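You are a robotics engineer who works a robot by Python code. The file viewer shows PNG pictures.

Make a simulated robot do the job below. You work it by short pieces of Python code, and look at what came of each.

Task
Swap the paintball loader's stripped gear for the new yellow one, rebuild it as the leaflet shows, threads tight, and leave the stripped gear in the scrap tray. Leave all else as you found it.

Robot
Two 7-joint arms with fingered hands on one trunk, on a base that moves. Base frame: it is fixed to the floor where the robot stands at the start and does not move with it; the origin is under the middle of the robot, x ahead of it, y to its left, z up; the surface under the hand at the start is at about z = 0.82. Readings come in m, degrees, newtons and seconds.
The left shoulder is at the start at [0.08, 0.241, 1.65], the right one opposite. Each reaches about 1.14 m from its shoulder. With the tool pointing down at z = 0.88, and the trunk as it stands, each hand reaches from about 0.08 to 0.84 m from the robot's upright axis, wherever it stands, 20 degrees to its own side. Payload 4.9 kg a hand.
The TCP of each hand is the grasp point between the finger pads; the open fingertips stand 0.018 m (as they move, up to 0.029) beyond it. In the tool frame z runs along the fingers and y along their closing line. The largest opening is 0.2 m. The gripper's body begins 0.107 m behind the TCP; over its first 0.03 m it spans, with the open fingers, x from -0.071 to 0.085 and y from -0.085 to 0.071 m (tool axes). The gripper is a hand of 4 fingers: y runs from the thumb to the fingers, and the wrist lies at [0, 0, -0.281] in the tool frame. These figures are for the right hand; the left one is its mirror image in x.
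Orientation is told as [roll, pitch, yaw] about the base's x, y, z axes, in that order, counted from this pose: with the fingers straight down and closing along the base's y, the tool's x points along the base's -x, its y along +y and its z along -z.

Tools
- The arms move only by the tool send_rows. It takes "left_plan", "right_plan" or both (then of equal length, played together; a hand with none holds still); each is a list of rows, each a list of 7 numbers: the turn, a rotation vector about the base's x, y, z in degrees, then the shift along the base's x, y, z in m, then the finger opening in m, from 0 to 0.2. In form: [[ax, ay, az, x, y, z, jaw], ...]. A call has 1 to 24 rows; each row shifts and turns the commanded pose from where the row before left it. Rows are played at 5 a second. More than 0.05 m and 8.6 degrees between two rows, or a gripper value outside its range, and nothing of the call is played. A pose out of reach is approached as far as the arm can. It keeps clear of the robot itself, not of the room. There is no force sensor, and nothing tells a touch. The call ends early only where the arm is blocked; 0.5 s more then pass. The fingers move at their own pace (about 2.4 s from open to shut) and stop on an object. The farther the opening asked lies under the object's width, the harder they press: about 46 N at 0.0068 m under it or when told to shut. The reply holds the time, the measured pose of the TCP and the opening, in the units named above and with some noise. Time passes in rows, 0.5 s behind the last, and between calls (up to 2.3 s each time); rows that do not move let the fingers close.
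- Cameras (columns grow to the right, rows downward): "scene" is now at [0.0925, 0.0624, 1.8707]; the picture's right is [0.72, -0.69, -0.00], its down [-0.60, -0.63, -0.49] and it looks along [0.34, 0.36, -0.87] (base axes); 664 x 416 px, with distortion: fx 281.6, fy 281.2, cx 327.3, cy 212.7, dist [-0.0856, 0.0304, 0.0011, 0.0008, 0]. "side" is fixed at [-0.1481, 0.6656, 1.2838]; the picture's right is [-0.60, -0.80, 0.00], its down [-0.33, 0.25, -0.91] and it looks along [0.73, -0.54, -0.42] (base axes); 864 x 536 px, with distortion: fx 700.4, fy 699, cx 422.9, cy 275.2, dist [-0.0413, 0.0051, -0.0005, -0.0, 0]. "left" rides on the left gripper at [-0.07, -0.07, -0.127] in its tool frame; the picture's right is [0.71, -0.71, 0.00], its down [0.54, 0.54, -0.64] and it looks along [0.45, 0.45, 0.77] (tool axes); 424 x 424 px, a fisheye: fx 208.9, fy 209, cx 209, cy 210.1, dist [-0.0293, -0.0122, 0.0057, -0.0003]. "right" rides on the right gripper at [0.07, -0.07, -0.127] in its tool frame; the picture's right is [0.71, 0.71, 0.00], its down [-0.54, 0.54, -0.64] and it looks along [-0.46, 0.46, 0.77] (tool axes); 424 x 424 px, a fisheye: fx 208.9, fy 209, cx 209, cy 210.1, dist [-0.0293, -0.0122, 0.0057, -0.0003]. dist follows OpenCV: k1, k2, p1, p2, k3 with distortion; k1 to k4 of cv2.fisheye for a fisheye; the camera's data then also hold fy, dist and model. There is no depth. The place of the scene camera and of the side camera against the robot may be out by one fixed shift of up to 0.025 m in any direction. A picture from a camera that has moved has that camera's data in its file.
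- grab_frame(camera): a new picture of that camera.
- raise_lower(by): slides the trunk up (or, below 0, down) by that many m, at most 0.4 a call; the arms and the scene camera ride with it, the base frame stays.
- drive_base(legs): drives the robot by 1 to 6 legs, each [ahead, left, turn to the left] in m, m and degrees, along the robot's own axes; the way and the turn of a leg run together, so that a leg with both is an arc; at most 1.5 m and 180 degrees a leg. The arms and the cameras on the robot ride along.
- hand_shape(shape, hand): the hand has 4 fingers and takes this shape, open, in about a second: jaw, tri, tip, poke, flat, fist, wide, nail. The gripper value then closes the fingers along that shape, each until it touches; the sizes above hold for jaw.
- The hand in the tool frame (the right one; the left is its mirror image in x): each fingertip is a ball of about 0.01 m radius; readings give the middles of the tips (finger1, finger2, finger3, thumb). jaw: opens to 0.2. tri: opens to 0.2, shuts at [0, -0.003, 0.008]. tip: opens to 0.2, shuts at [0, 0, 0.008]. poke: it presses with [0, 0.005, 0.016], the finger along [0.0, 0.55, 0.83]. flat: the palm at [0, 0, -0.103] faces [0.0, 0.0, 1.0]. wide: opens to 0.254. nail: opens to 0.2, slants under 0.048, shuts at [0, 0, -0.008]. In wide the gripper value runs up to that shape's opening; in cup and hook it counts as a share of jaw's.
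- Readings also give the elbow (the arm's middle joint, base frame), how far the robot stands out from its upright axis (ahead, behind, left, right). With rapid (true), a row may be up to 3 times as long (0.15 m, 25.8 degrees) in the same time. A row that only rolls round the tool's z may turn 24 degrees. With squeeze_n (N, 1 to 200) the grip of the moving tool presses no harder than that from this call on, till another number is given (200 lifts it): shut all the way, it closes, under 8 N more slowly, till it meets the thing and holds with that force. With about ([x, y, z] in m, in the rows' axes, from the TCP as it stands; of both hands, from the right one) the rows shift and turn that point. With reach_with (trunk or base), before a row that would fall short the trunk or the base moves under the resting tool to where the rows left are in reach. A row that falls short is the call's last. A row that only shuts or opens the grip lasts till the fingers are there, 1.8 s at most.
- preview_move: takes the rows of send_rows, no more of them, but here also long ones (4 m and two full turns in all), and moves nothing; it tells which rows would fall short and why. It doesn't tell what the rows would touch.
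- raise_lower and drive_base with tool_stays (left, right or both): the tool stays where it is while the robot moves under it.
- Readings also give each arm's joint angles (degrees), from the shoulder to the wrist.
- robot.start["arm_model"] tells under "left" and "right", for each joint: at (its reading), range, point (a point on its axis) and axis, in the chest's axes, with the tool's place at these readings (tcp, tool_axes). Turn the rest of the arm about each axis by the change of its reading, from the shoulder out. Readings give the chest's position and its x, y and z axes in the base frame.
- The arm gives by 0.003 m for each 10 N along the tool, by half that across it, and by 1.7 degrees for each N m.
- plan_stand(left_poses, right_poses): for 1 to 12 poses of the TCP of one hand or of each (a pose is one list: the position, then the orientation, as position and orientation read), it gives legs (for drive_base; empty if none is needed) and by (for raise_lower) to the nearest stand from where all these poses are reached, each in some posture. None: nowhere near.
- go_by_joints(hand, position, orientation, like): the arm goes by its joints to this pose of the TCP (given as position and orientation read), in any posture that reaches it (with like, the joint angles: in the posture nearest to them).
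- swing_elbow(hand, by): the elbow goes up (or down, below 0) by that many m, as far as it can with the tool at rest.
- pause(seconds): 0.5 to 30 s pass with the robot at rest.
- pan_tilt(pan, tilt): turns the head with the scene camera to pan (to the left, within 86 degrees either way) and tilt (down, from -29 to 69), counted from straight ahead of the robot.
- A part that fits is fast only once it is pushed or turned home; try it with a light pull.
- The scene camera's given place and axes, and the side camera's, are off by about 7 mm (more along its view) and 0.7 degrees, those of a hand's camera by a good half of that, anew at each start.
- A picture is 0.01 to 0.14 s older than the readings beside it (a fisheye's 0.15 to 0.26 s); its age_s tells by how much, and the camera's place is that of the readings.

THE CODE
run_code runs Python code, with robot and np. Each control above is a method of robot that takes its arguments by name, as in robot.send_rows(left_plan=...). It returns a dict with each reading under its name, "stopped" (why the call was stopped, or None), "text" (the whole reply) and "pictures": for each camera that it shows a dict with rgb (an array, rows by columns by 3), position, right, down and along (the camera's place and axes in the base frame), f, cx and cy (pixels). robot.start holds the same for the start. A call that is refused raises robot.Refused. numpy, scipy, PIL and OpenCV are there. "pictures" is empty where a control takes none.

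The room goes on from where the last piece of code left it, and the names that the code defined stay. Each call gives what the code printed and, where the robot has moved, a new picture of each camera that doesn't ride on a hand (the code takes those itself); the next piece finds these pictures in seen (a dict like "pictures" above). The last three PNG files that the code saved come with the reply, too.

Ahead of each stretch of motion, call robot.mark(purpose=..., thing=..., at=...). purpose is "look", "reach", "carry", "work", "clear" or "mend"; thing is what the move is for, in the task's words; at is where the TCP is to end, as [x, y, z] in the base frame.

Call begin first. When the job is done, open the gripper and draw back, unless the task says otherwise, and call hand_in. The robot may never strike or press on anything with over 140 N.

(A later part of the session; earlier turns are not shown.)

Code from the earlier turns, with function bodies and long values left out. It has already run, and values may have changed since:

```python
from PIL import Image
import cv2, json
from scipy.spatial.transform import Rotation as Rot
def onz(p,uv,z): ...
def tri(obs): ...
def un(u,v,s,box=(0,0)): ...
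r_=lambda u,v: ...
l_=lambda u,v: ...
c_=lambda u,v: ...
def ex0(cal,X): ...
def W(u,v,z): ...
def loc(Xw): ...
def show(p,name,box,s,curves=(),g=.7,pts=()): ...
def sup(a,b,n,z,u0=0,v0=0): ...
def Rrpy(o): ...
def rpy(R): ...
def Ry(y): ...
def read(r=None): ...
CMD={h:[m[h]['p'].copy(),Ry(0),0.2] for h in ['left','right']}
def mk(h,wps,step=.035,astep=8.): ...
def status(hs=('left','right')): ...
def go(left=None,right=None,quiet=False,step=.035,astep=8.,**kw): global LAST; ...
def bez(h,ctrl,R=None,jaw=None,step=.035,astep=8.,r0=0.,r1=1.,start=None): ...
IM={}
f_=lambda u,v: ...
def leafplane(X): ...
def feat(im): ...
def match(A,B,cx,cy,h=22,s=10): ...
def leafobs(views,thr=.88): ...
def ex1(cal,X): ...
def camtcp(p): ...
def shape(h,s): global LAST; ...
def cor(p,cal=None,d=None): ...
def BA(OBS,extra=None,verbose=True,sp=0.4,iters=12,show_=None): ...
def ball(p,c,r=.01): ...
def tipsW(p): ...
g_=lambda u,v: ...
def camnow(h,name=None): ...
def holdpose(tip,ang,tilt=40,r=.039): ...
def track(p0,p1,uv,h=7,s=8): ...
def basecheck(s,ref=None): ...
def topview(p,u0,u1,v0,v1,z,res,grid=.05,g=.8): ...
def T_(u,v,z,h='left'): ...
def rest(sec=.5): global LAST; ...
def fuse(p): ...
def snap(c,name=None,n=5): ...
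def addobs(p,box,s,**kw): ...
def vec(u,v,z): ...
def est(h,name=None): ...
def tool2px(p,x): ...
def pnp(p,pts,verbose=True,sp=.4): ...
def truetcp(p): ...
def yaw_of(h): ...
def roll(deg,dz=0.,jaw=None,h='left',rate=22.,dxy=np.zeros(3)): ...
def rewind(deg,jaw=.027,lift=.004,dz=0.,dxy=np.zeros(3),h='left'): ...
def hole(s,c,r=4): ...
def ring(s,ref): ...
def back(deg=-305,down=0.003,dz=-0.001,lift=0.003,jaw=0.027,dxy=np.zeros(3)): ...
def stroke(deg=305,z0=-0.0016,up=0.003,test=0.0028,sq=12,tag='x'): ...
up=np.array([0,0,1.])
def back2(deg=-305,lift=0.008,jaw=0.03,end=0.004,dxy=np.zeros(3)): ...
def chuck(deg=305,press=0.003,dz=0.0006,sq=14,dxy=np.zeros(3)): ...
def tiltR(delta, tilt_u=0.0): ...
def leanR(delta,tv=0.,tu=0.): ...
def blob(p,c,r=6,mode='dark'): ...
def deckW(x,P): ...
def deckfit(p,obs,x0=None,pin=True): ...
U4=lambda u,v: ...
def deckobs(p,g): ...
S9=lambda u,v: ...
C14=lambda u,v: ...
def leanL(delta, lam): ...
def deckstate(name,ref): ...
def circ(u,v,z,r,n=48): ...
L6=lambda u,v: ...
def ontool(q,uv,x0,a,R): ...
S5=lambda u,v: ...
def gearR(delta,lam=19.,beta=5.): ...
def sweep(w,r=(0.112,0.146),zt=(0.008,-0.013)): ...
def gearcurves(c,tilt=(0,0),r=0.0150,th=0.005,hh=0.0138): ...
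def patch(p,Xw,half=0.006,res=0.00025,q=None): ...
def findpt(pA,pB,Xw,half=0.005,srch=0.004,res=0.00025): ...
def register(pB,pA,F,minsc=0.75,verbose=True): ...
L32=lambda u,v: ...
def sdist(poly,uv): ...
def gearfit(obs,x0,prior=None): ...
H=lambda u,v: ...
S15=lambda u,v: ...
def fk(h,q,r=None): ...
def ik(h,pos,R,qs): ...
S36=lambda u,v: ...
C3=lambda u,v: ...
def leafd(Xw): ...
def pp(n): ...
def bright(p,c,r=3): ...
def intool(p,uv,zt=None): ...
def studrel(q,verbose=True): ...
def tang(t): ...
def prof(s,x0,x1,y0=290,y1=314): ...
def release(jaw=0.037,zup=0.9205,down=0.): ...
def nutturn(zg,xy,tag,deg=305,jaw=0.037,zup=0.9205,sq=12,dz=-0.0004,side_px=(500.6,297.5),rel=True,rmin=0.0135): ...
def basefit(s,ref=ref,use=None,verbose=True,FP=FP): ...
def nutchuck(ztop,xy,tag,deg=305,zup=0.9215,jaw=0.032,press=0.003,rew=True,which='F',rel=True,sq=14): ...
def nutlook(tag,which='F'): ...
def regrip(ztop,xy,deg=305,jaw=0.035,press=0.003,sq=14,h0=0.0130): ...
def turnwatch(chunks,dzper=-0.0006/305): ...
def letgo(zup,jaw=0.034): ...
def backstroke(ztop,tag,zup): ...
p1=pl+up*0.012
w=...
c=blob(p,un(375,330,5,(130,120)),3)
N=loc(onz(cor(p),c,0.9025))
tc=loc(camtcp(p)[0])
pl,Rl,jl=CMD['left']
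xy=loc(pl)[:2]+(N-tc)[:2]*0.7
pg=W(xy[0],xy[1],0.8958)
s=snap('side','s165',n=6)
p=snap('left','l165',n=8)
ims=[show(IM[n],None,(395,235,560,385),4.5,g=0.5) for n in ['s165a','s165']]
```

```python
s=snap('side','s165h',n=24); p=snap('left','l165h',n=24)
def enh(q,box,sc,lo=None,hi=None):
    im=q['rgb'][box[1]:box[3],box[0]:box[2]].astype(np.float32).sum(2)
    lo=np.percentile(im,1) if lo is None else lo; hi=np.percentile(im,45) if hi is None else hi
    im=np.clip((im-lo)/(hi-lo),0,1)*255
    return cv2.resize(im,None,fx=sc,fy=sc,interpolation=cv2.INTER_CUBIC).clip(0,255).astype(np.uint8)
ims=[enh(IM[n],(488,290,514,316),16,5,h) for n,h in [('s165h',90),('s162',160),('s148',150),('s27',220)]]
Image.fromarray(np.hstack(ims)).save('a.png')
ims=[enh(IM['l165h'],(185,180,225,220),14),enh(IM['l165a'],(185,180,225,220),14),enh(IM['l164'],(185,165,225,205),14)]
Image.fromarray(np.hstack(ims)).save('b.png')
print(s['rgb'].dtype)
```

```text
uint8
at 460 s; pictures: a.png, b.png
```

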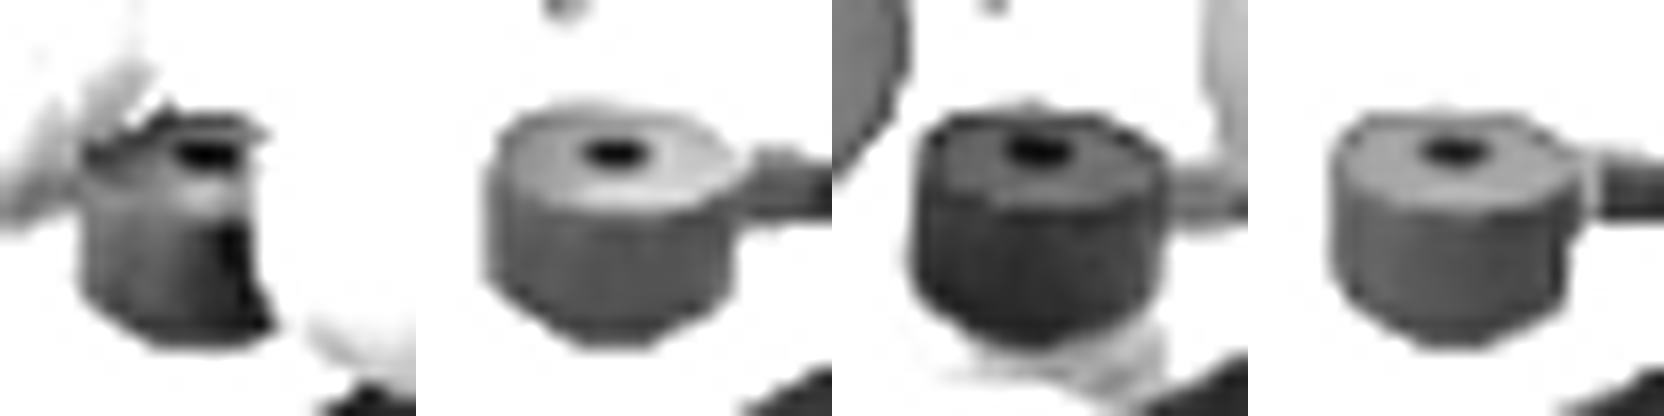

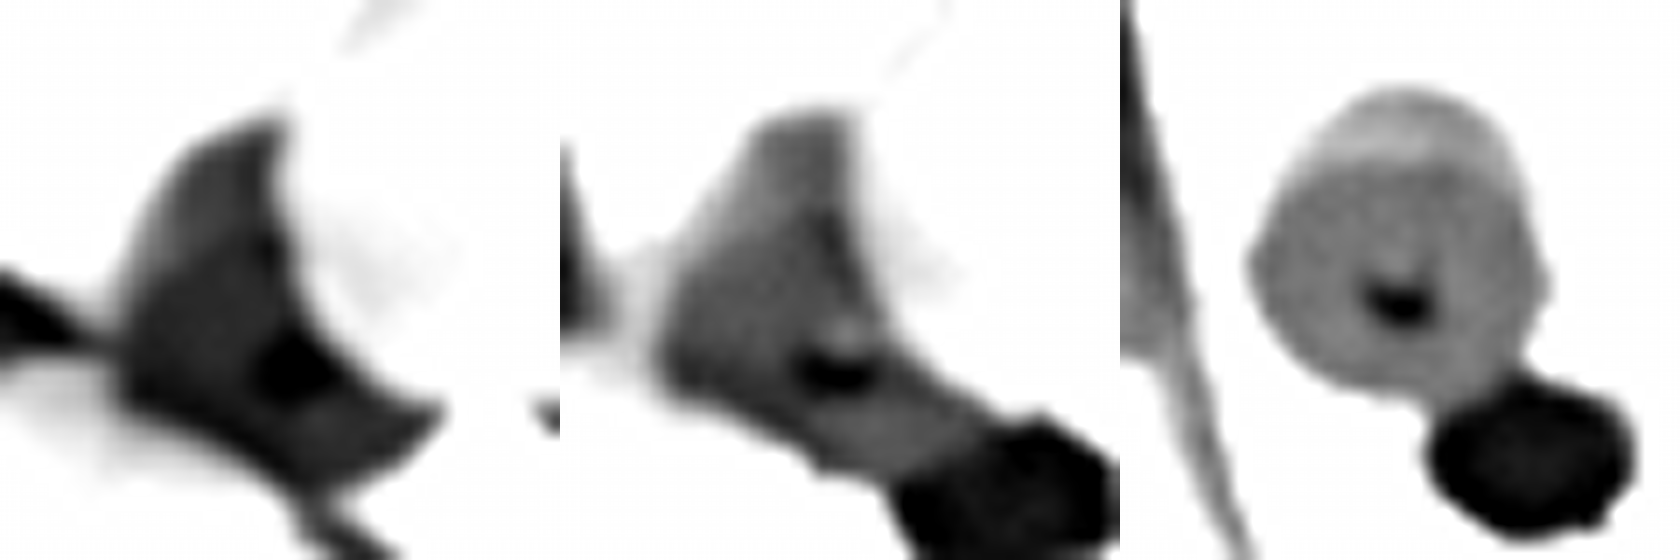

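```python
def wind(): 
    m=read()['left']; t=m['tips']; return 'defl %.1f (f %.1f th %.1f) gap %.1f z %.1f %.1f lag %.2f'%((t[1,0]-t[3,0])*1e3,t[1,0]*1e3,t[3,0]*1e3,(t[1,1]-t[3,1])*1e3,t[1,2]*1e3,t[3,2]*1e3,Rot.from_matrix(m['R']@CMD['left'][1].T).as_rotvec(degrees=True)[2]),loc(m['p']),t[[0,2],0].round(3)
pl,Rl,jl=CMD['left']; pg=W(0.0086,-0.0366,0.8943); ph=pg+up*0.003
go(left=[(pl,Rl,0.033,1)],quiet=True,squeeze_n=46); print(wind())
go(left=[(ph,leanL(91,0),0.033,1),(ph,leanL(105,0),0.033,1),(ph,leanL(119,0),0.033,1),(pg,leanL(126,0),0.033,1),(pg,leanL(126,0),0.0,1)],quiet=True,squeeze_n=46); print(wind())
sA=snap('side',n=4)
for d in (105,94.5,84):
    go(left=[(pg,leanL(d,0),0.0,2 if d==105 else 1)],quiet=True,squeeze_n=46); s=snap('side',n=4); print(d,wind(),track(sA,s,(407,322),h=5,s=6))
s=snap('side','s166',n=6); p=snap('left','l166',n=8)
ims=[show(IM[n],None,(150,140,270,260),6,g=0.5) for n in ['l165','l166']]
Image.fromarray(np.hstack(ims)).save('a.png')
ims=[show(IM[n],None,(395,235,560,385),4.5,g=0.5) for n in ['s165','s166']]
Image.fromarray(np.hstack(ims)).save('b.png')
```

```text
('defl 0.7 (f 0.2 th -0.5) gap 52.4 z -7.8 -8.1 lag 0.46', array([ 0.0059, -0.0363,  0.8972]), array([-0.143,  0.146]))
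('defl 0.1 (f 0.3 th 0.2) gap 31.9 z -8.7 -8.8 lag 0.76', array([ 0.0075, -0.0364,  0.8958]), array([-0.133,  0.132]))
105 ('defl 7.3 (f 7.3 th 0.0) gap 32.1 z -7.4 -8.5 lag 0.86', array([ 0.0048, -0.0378,  0.8965]), array([-0.125,  0.124])) ([0.019999999552965164, 0.009999999776482582], 1.0)
94.5 ('defl 7.2 (f 7.3 th 0.1) gap 32.2 z -7.4 -8.6 lag 0.56', array([ 0.0067, -0.0354,  0.8972]), array([-0.129,  0.129])) ([0.029999999329447746, 0.009999999776482582], 1.0)
84 ('defl 7.8 (f 7.3 th -0.5) gap 32.0 z -7.4 -8.8 lag 1.16', array([ 0.0076, -0.0365,  0.8971]), array([-0.129,  0.129])) ([0.029999999329447746, -0.009999999776482582], 0.99)
at 466 s; pictures: scene, side, a.png, b.png
```

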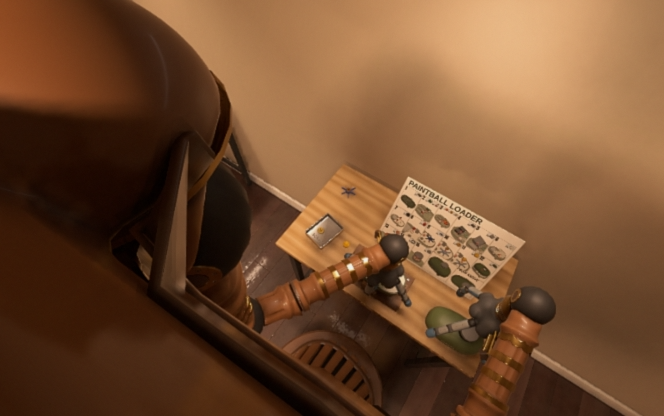

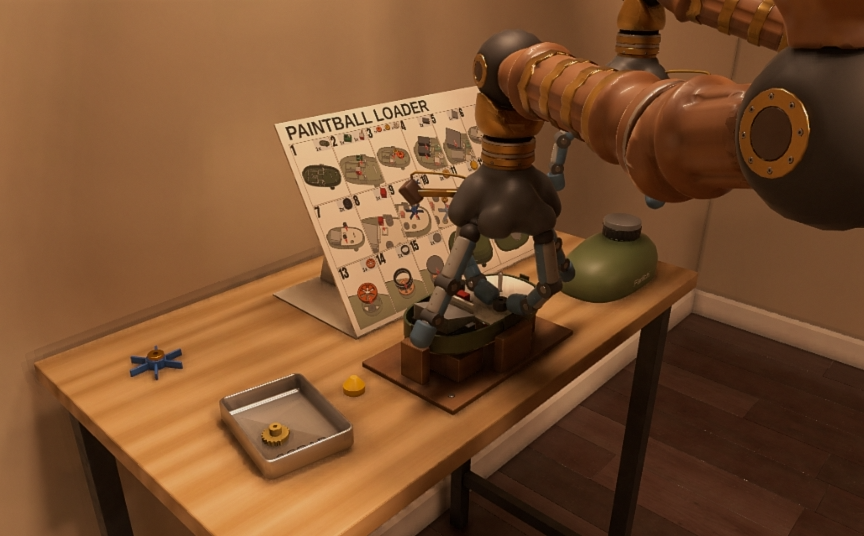

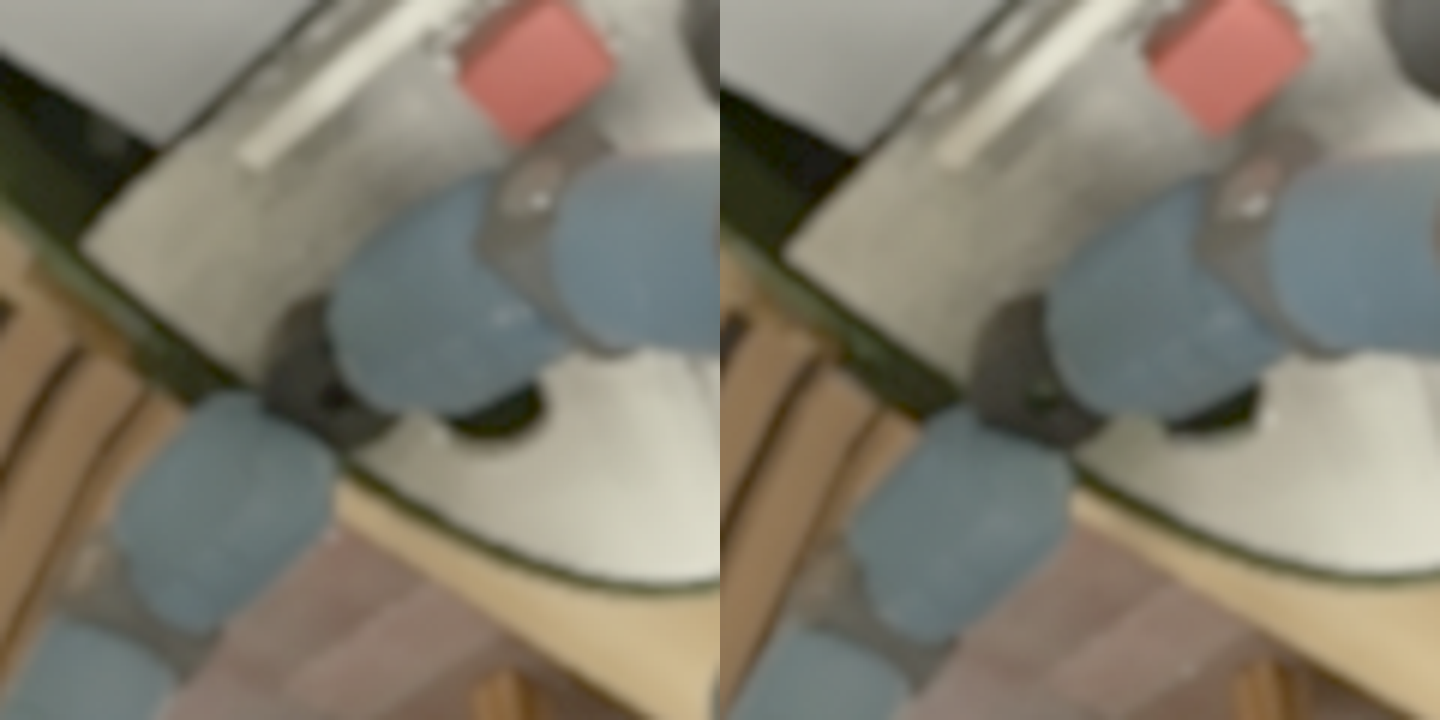

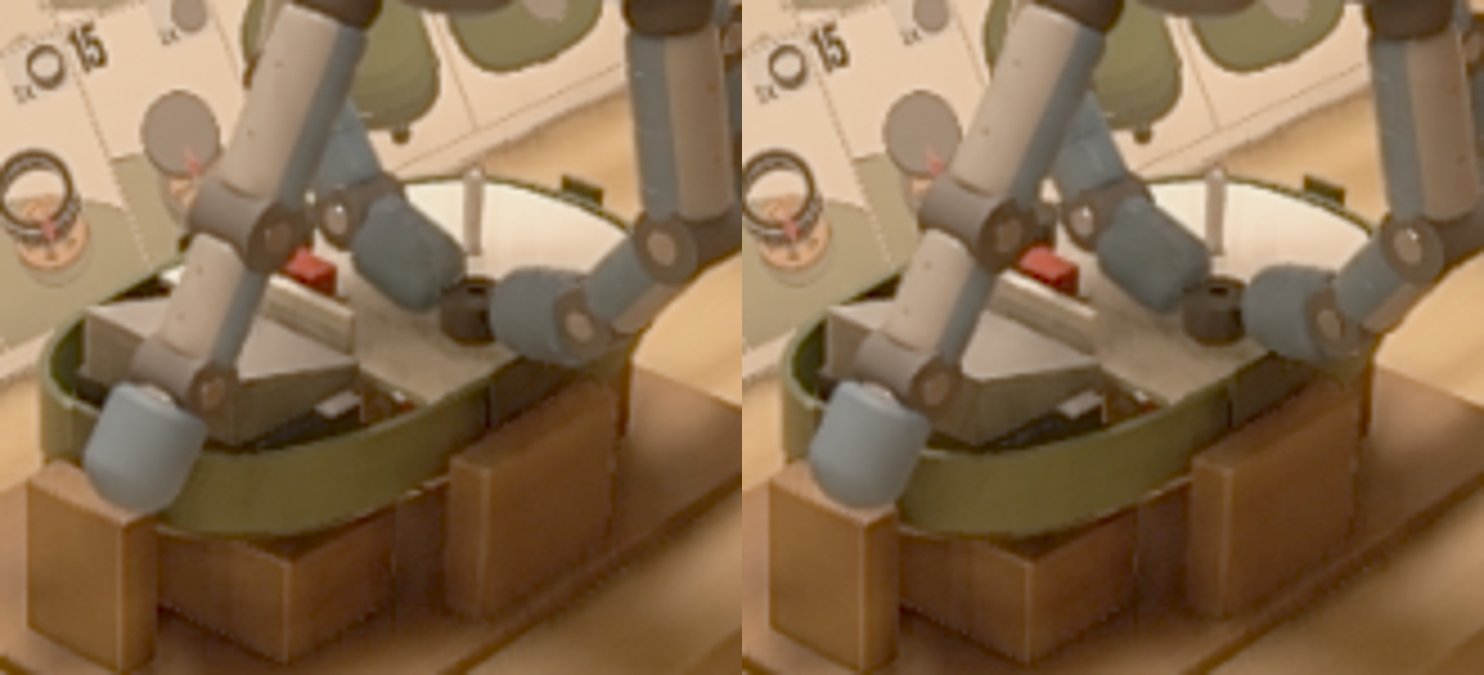

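```python
pl,Rl,jl=CMD['left']
for sq in (38,30):
    go(left=[(pl,Rl,0.0,1)],quiet=True,squeeze_n=sq); print(sq,read()['t'],wind(),read()['left']['jaw'])
```

```text
38 467.2 ('defl 6.5 (f 6.0 th -0.5) gap 32.4 z -7.6 -8.8 lag 1.16', array([ 0.0083, -0.0354,  0.8976]), array([-0.129,  0.129])) 0.0138
30 467.9 ('defl 3.3 (f 2.8 th -0.5) gap 32.2 z -7.9 -8.8 lag 1.16', array([ 0.0091, -0.0369,  0.8965]), array([-0.129,  0.129])) 0.0138
at 468 s; pictures: scene, side
```

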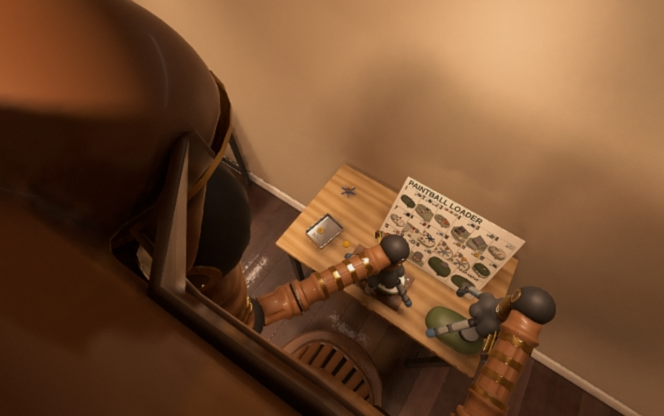

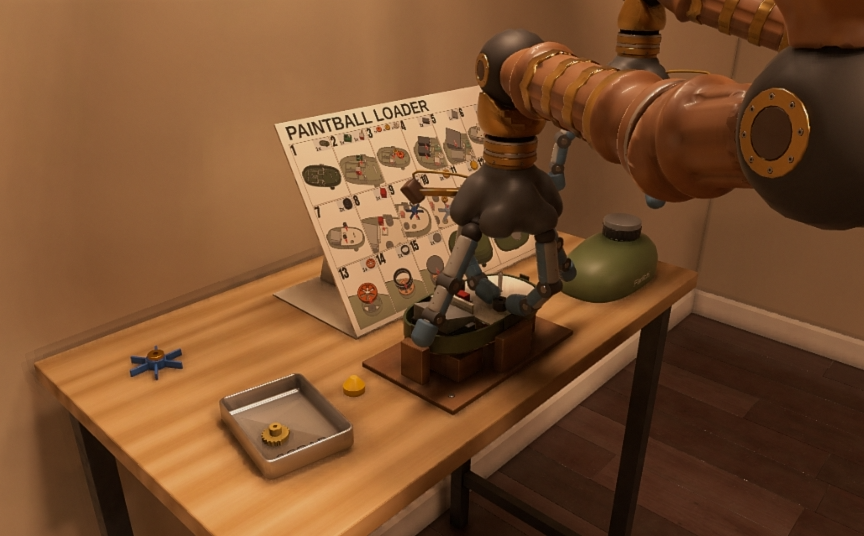

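```python
from scipy.special import comb
def path(h,ctrl,deg,n,jaw=None,start=None,r0=0.,r1=1.,ease=0.5):
    p,Ra,j=start or CMD[h]; Pn=np.array([p]+list(ctrl)); k=len(Pn)-1; tt=np.linspace(0,1,400); B=sum(comb(k,i)*((1-tt)**(k-i)*tt**i)[:,None]*Pn[i] for i in range(k+1))
    s=np.r_[0,np.cumsum(np.linalg.norm(np.diff(B,axis=0),axis=1))]; out=[]; j2=j if jaw is None else jaw
    for i in range(1,n+1):
        a=i/n; b=np.clip((a-r0)/(r1-r0),0,1); a=(1-ease)*a+ease*(3*a*a-2*a**3)
        out.append((np.array([np.interp(a*s[-1],s,B[:,c]) for c in range(3)]),Rot.from_rotvec([0,0,deg*b],degrees=True).as_matrix()@Ra,j+(j2-j)*b,1))
    return out
def leafdist(Xw):
    u,v,z=loc(Xw); d=0.867*(0.1603-0.004*u+0.5735*(z-0.8847)-v); du=max(0,-0.088-u)
    return np.hypot(max(d,0),du) if du>0 else d
def chk(h,w,r=0.146):
    rows,_=mk(h,w); rows=np.array(rows); print('rows',len(rows),'max step %.3f deg %.1f'%(np.linalg.norm(rows[:,3:6],axis=1).max(),np.linalg.norm(rows[:,:3],axis=1).max()))
    sg=1 if h=='right' else -1
    pts=[np.array(a) for a in ([r,0,-0.012],[-r,0,-0.012],[0,0.085,-0.07],[0,-0.085,-0.07],[0.075*sg,-0.075,-0.127])]
    print('leaf clearance',[round(min(leafdist(a[0]+a[1]@q) for q in pts)-0.014,3) for a in w]); return rows.tolist()
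robot.mark(purpose='clear',thing='front thumb nut',at=list(map(float,W(0.008,-0.036,0.915))))
pl,Rl,jl=CMD['left']
go(left=[(pl,Rl,0.036,1),(pl+up*0.006,Rl,0.036,1),(pl+up*0.02,Rl,0.036,1)],quiet=True,squeeze_n=30); print(wind())
s=snap('side','s167',n=6); basefit(s)
robot.mark(purpose='reach',thing='blue paddle with washer',at=list(map(float,W(-0.3012,0.261,0.831))))
w=path('left',[W(0.005,-0.04,0.99),W(-0.33,-0.12,0.98),W(-0.33,0.10,0.96),W(-0.3012,0.261,0.95),W(-0.3012,0.261,0.862)],186,24,r1=0.96)
rows=chk('left',w); print([loc(a[0]).round(3).tolist() for a in w[::2]])
print(robot.preview_move(left_plan=rows)['text'][:300])
```

```text
('defl -0.1 (f -0.4 th -0.3) gap 54.5 z -7.5 -8.3 lag 0.56', array([ 0.0089, -0.0363,  0.9188]), array([-0.144,  0.146]))
base d [-0.1 -0.6] -1.40 {'rampFL': [0.4, -0.0], 'shaftbase': [0.1, -0.1], 'tabL': [-0.3, 0.0], 'ribB': [0.2, 0.5], 'rampBR': [-0.7, -0.2]}
rows 24 max step 0.031 deg 8.1
leaf clearance [np.float64(0.14), np.float64(0.149), np.float64(0.158), np.float64(0.148), np.float64(0.136), np.float64(0.124), np.float64(0.111), np.float64(0.097), np.float64(0.087), np.float64(0.096), np.float64(0.121), np.float64(0.155), np.float64(0.176), np.float64(0.158), np.float64(0.145), np.float64(0.139), np.float64(0.14), np.float64(0.133), np.float64(0.099), np.float64(0.073), np.float64(0.062), np.float64(0.056), np.float64(0.053), np.float64(0.053)]
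[[0.004, -0.038, 0.927], [-0.025, -0.043, 0.946], [-0.068, -0.046, 0.959], [-0.119, -0.043, 0.966], [-0.174, -0.029, 0.97], [-0.227, -0.0, 0.969], [-0.268, 0.044, 0.964], [-0.293, 0.098, 0.955], [-0.305, 0.152, 0.943], [-0.307, 0.202, 0.927], [-0.304, 0.24, 0.905], [-0.301, 0.259, 0.876]]
every row is in reach
left fingertips at the last pose, as now bent (base frame): [[0.681, 0.362, 0.875], [0.681, 0.509, 0.872], [0.626, 0.647, 0.878], [0.626, 0.498, 0.873]]
at 470 s; pictures: scene, side
```

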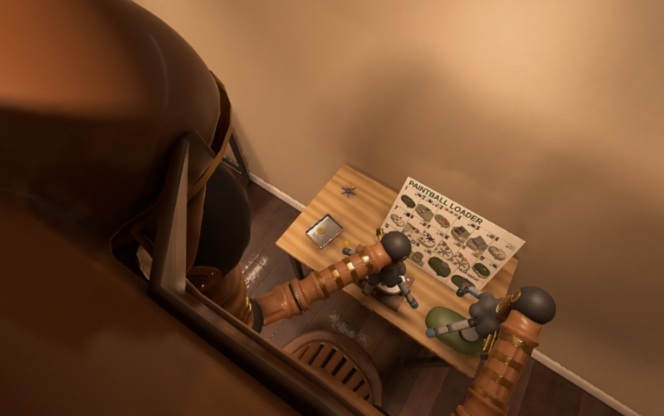

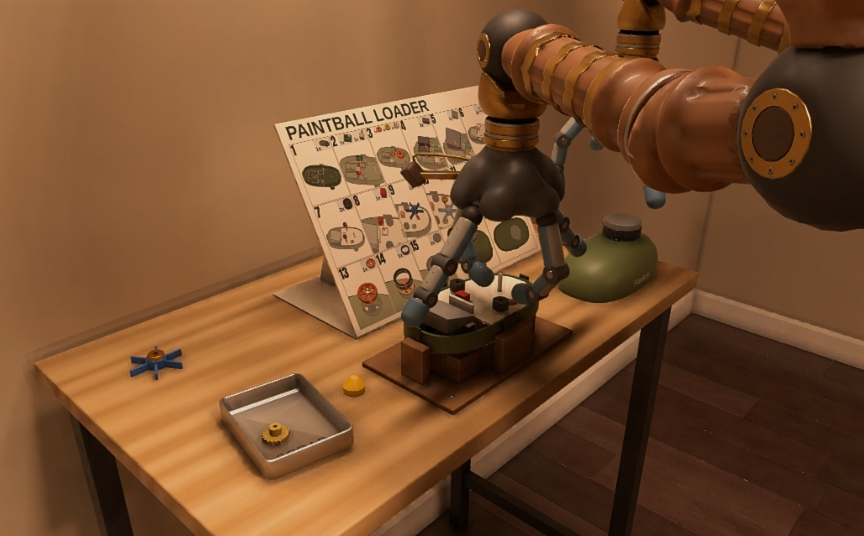

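```python
go(left=w,squeeze_n=8)
p=snap('left','l168',n=6); s=snap('side','s168',n=8)
a=show(p,None,(130,110,290,270),4.5,g=0.6); b=show(IM['l27'],None,(130,110,290,270),4.5,g=0.6)
Image.fromarray(np.hstack([a,b])).save('a.png')
a=show(s,None,(395,255,560,385),5,g=0.55); b=show(IM['s27'],None,(395,255,560,385),5,g=0.55)
Image.fromarray(np.hstack([a,b])).save('b.png')
ims=[show(IM[n],None,(140,130,280,270),3.5,g=0.6) for n in ['l21','l22','l24','l26']]
Image.fromarray(np.hstack(ims)).save('c.png')
nutlook('168','F'); nutlook('168','B'); basefit(s)
```

```text
left t 475.4 loc [-0.3009  0.2614  0.8643] rpy [  0.    0.1 -79.2] jaw 0.0361 meas-cmd mm [ 0.5 -0.2  2.3] deg [0.1 0.  0.4] q [  8.  27.  30.  54. -13. -78. -22.] chest z 1.6488
hole [500.62 299.34] err [-0.07  0.17] height mm -0.24 pred [500.69 299.17]
hole [457.19 281.38] err [-0.05  0.15] height mm -0.22 pred [457.24 281.22]
base d [ 0.5 -0.4] -1.12 {'rampFL': [-5.4, 0.7], 'rampBL': [0.2, -0.2], 'shaftbase': [-0.0, -0.3], 'tabL': [-0.1, -0.3], 'tabL2': [0.6, 0.1], 'deckBL': [0.1, 0.1], 'ribB': [0.4, 0.2], 'tabB': [-0.2, 0.1], 'rampBR': [-0.5, -0.3]}
at 475 s; pictures: scene, side, a.png, b.png, c.png
```

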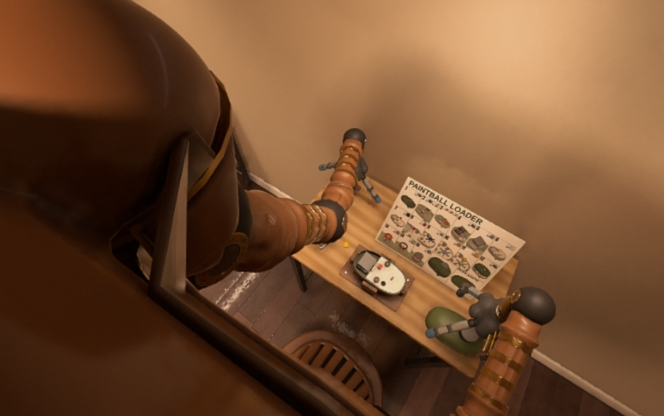

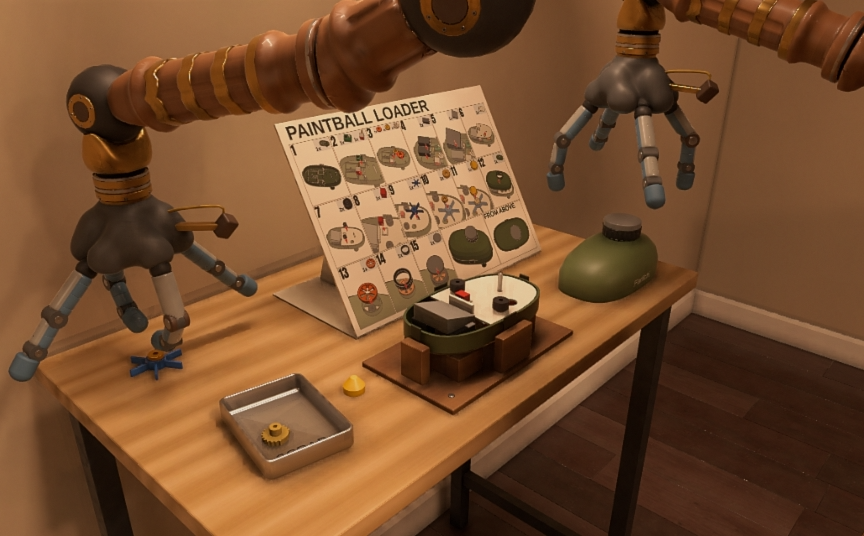

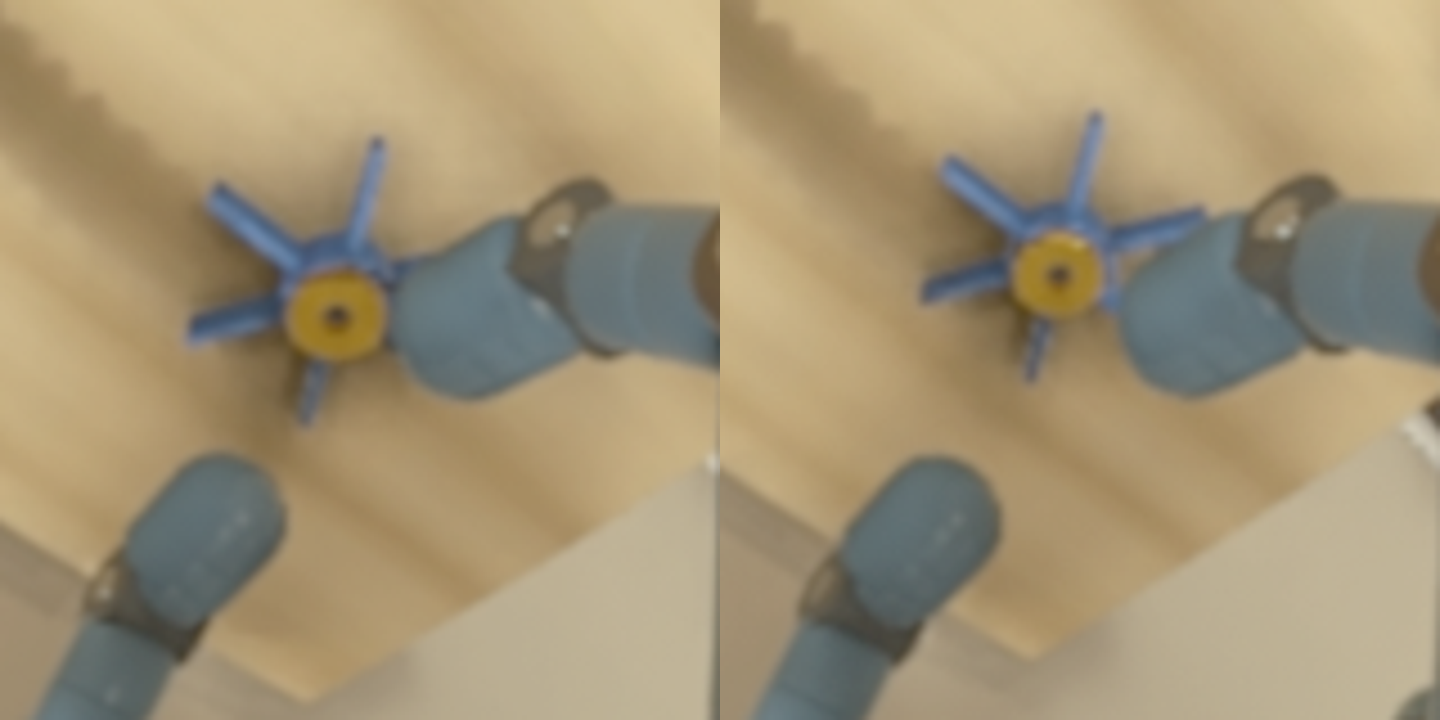

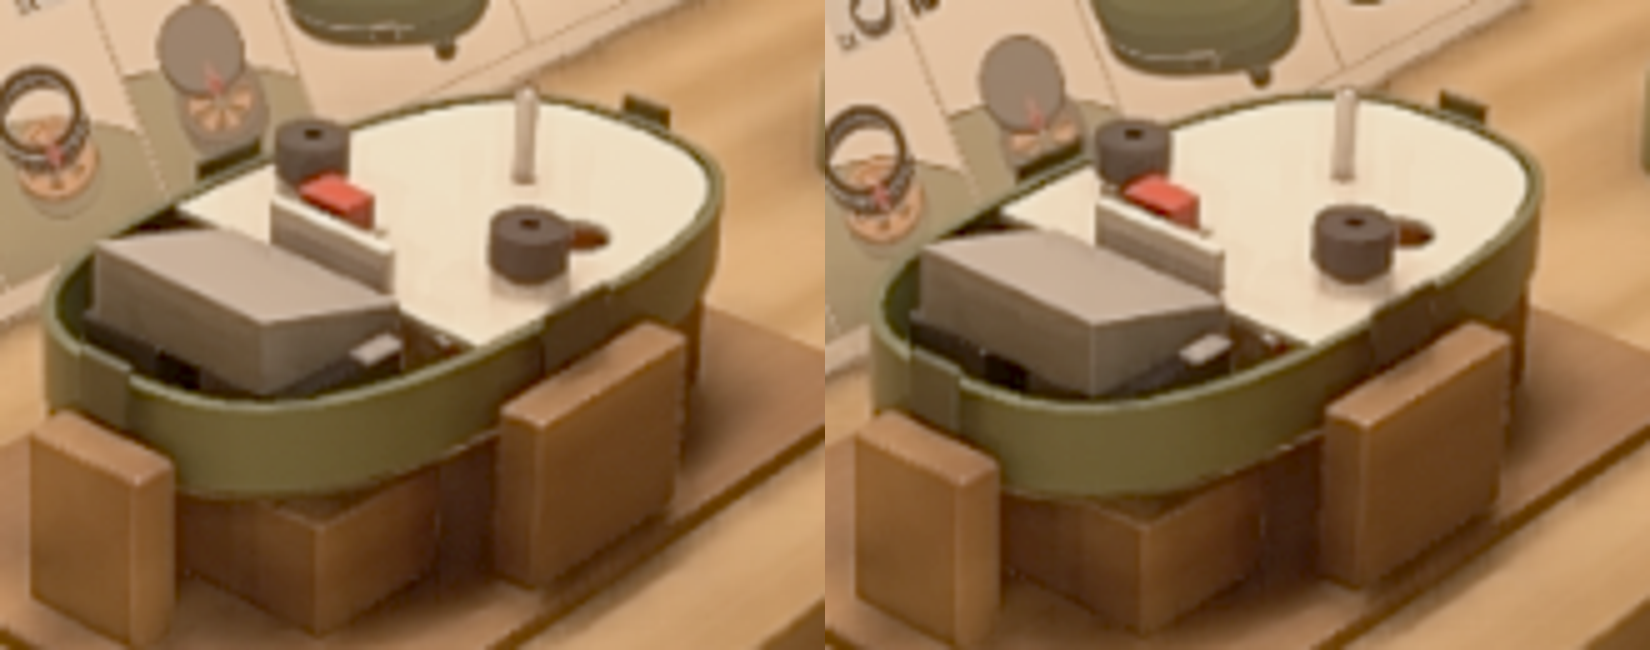

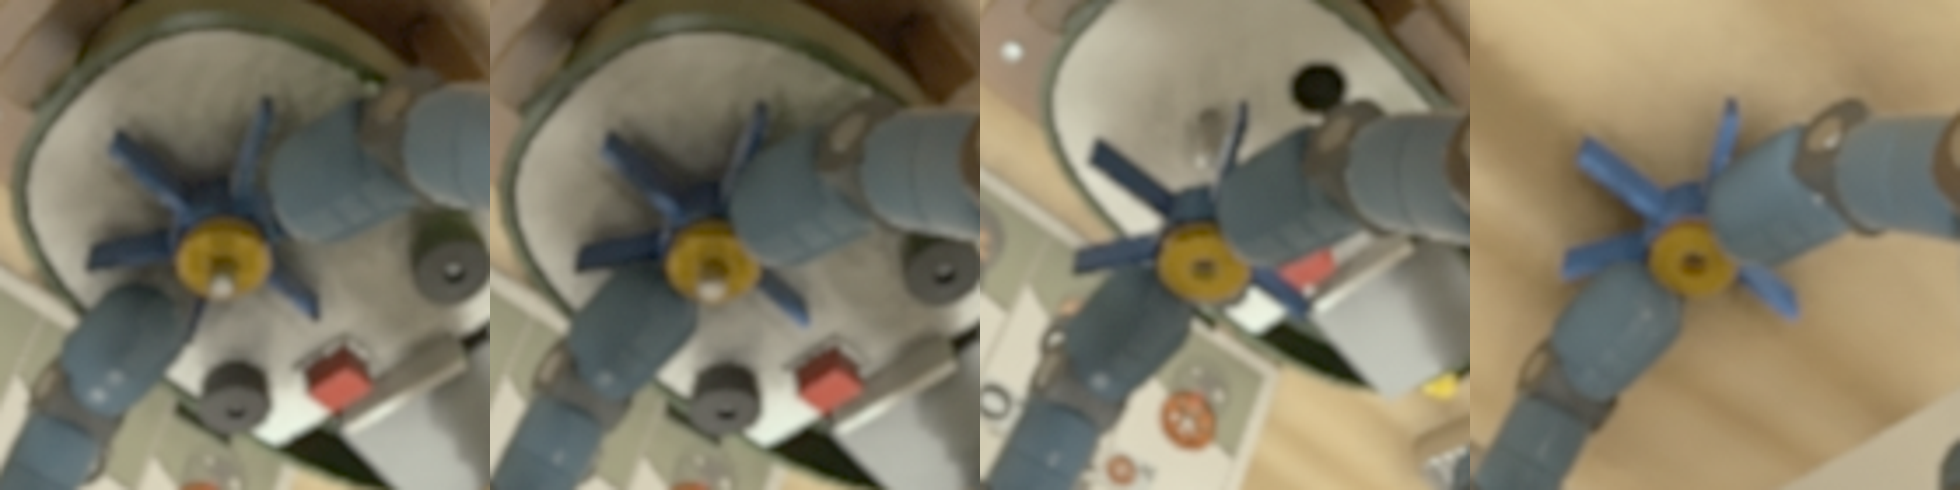

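```python
p=snap('left','l168',n=16); s=snap('side','s168',n=16)
c=blob(p,un(337,316,4.5,(130,110)),4); print(c)
show(p,'a.png',(180,155,230,205),18,g=0.6)
show(s,'b.png',(125,340,190,385),15,g=0.6)
for z in (0.836,0.838): print(loc(onz(cor(p),c,z)))
print('tcp',loc(camtcp(p)[0]))
ims=[show(IM[n],None,(180,175,230,225),10,g=0.6) for n in ['l22','l24','l26']]
Image.fromarray(np.hstack(ims)).save('c.png')
for n in ['l22','l24','l26']: print(n,IM[n]['rd']['tips'][[1,3]].round(4).tolist())
```

```text
[204.7506 180.2383]
[-0.2997  0.2605  0.836 ]
[-0.2988  0.2596  0.838 ]
tcp [-0.3017  0.2622  0.8638]
l22 [[-0.0011, 0.0196, -0.0094], [0.0004, -0.0196, -0.0083]]
l24 [[0.0011, 0.0197, -0.0084], [0.0004, -0.0196, -0.0083]]
l26 [[-0.0001, 0.0189, -0.0076], [-0.0003, -0.0179, -0.0068]]
at 475 s; pictures: a.png, b.png, c.png
```

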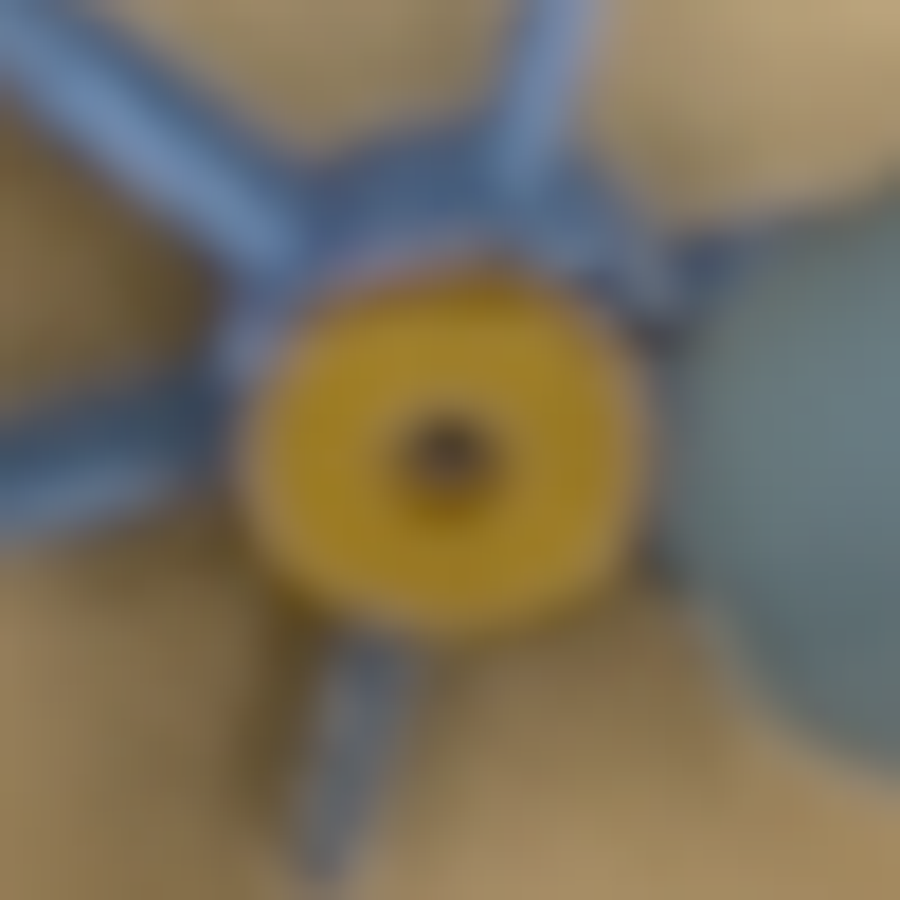

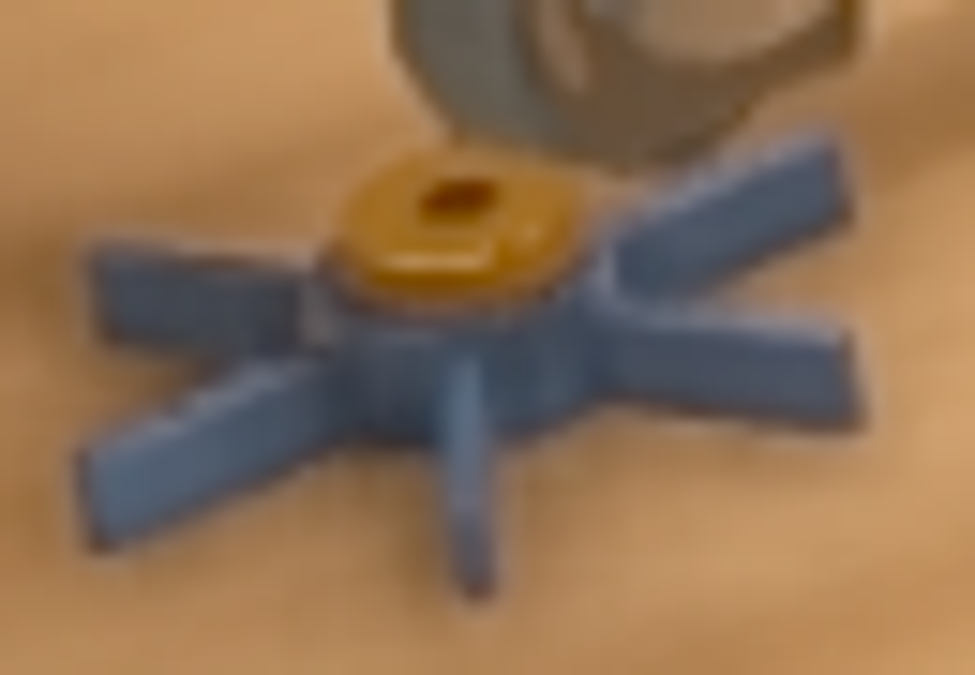

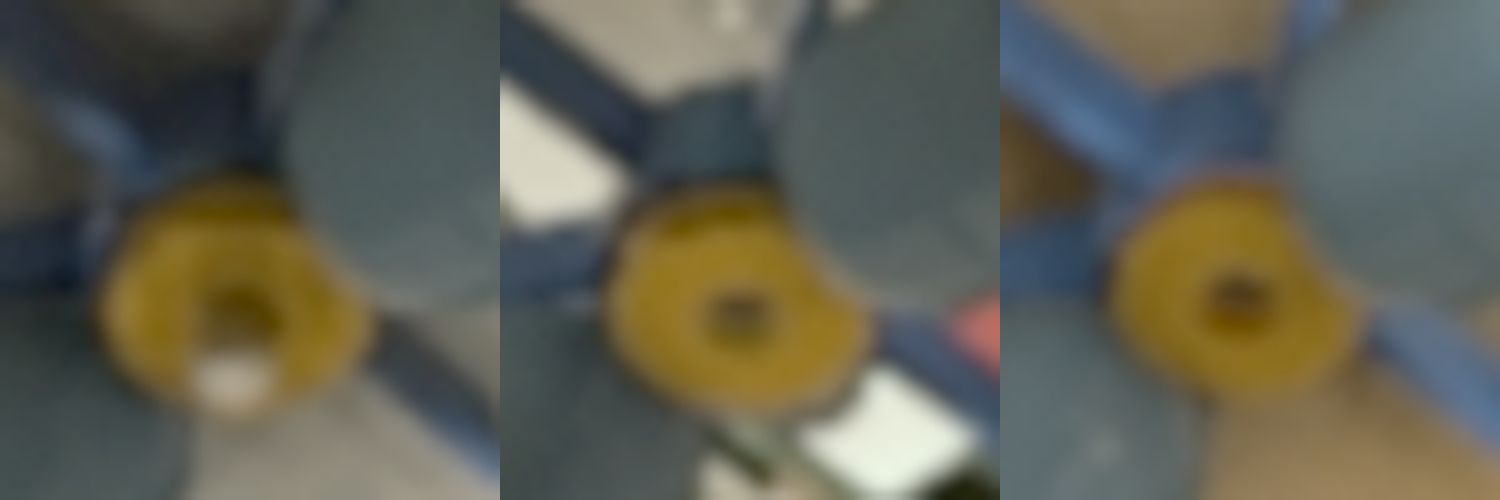

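```python
pl,Rl,jl=CMD['left']; pg=W(-0.3002,0.2603,0.8297)
go(left=[(pg+up*0.018,Rl,0.036,1),(pg+up*0.006,Rl,0.036,1),(pg,Rl,0.036,1),(pg,Rl,0.010,1)],squeeze_n=8)
print(read()['left']['tips'].round(4).tolist())
p=snap('left','l169',n=8); s=snap('side','s169',n=6)
ims=[show(IM[n],None,(150,140,270,260),6,g=0.6) for n in ['l169','l26']]
Image.fromarray(np.hstack(ims)).save('a.png')
show(s,'b.png',(110,320,210,395),9,g=0.6)
```

```text
left t 477.4 loc [-0.2992  0.26    0.8315] rpy [  0.    0.1 -79.2] jaw 0.0192 meas-cmd mm [-0.1 -1.   1.8] deg [0.1 0.  0.4] q [ 10.  29.  29.  47. -14. -72. -21.] chest z 1.6488
[[-0.131, 0.0001, -0.001], [-0.0003, 0.0203, -0.0079], [0.1356, 0.0006, -0.004], [0.0006, -0.0184, -0.008]]
at 477 s; pictures: scene, side, a.png, b.png
```

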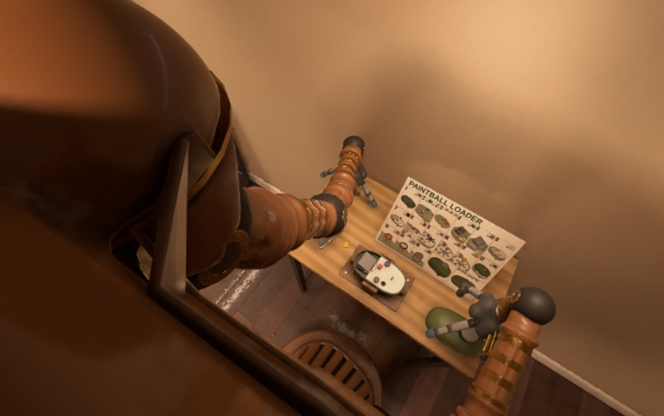

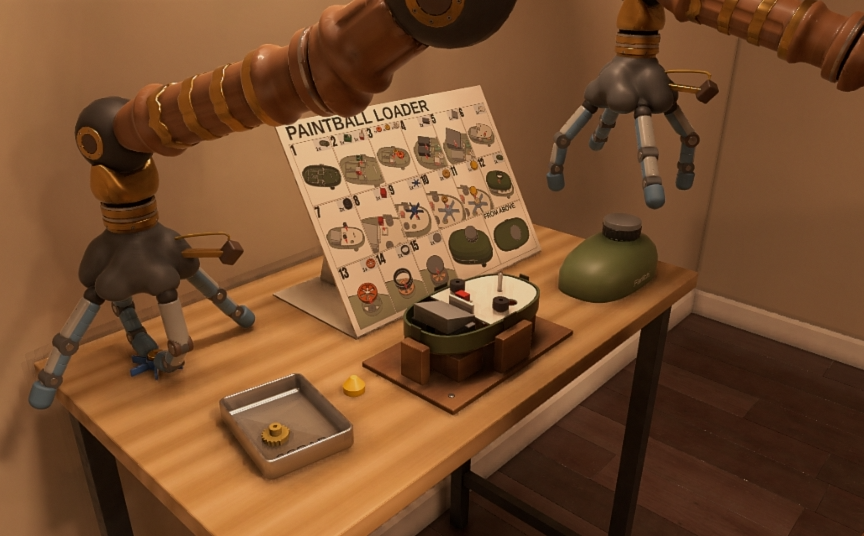

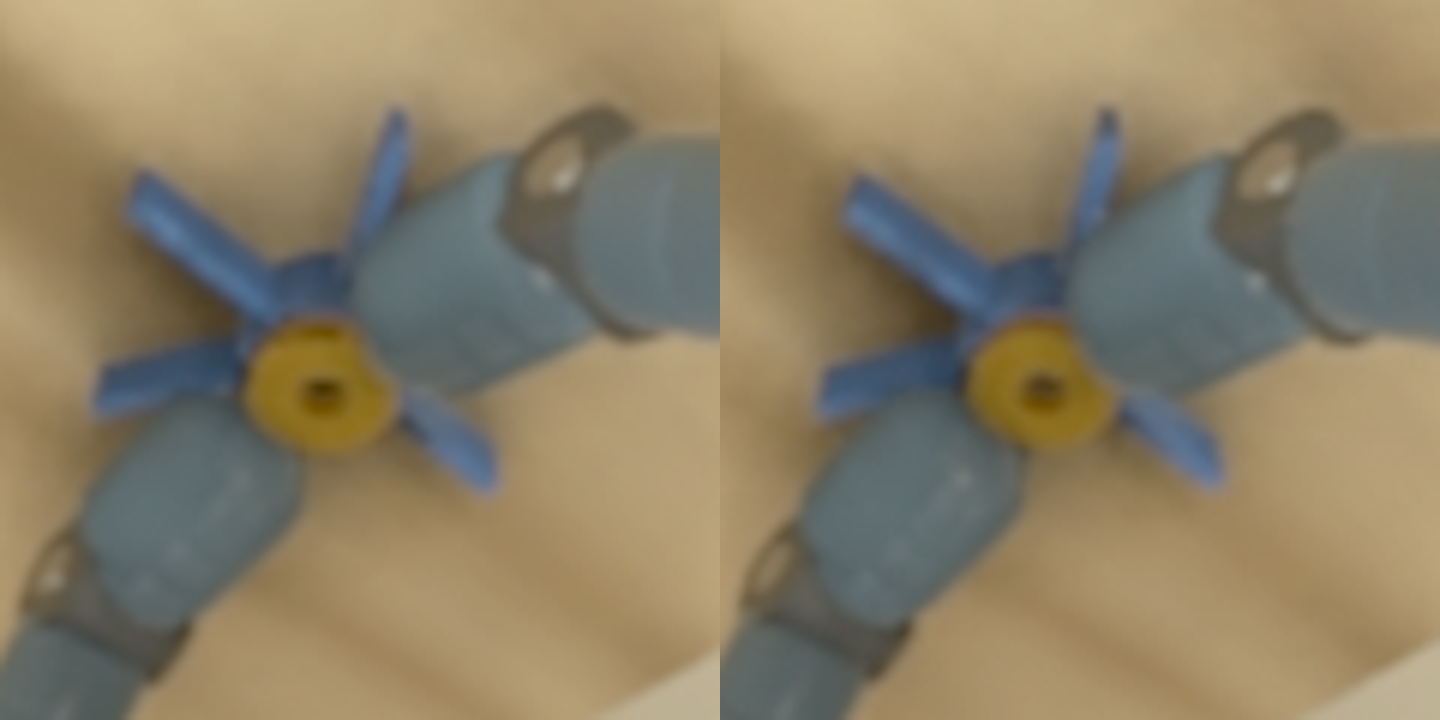

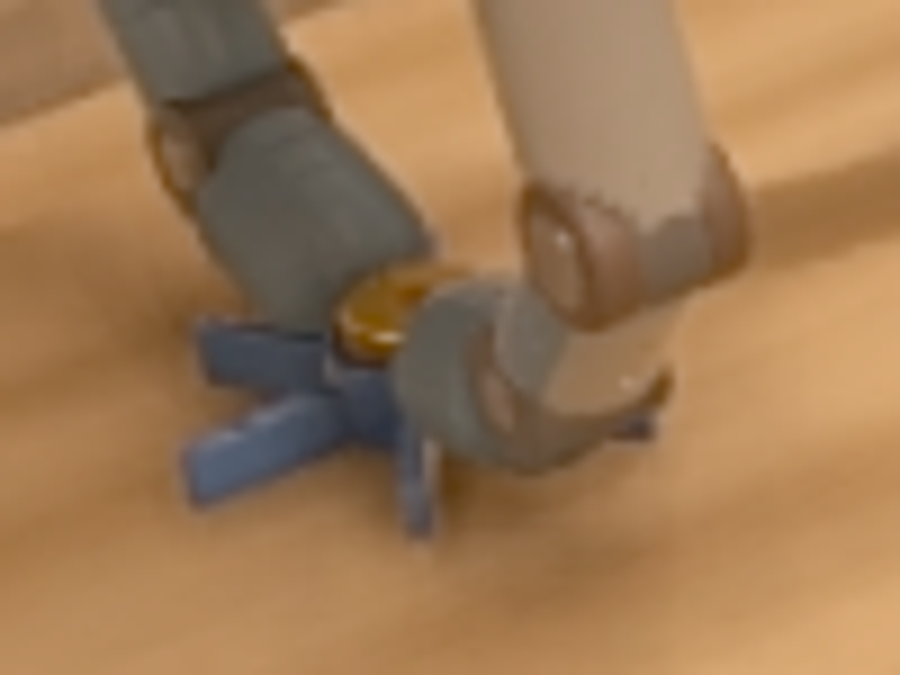

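```python
for n in ['l21','l22','l23','l24','l25','l26','l169']: print(n,IM[n]['rd']['tips'][[0,2]].round(4).tolist(),loc(camtcp(IM[n])[0]))
print([k for k in IM if k in ('s21','s22','s23','s24')])
ims=[show(IM[n],None,(380,225,580,385),4,g=0.55) for n in ['s21','s22','s23'] if n in IM]
Image.fromarray(np.hstack(ims)).save('a.png')
```

```text
l21 [[-0.1416, 0.0001, -0.0086], [0.1447, -0.0005, -0.0116]] [ 0.0497 -0.0012  0.8987]
l22 [[-0.134, 0.0001, -0.0026], [0.1372, 0.0005, -0.0054]] [ 0.049 -0.001  0.898]
l23 [[-0.1244, 0.0003, 0.0027], [0.1367, 0.0005, -0.0053]] [ 0.0492 -0.0001  0.9004]
l24 [[-0.1324, 0.0002, -0.001], [0.1286, -0.0004, 0.0009]] [0.0498 0.0003 0.9516]
l25 [[-0.1245, -0.0001, 0.0034], [0.1166, -0.0006, 0.0062]] [-0.3011  0.2607  0.8339]
l26 [[-0.1352, -0.0001, -0.0049], [0.1276, -0.0003, 0.0013]] [-0.3005  0.2607  0.8317]
l169 [[-0.131, 0.0001, -0.001], [0.1356, 0.0006, -0.004]] [-0.2995  0.2607  0.8308]
['s21', 's22', 's23', 's24']
at 477 s; pictures: none, as the robot has not moved
```

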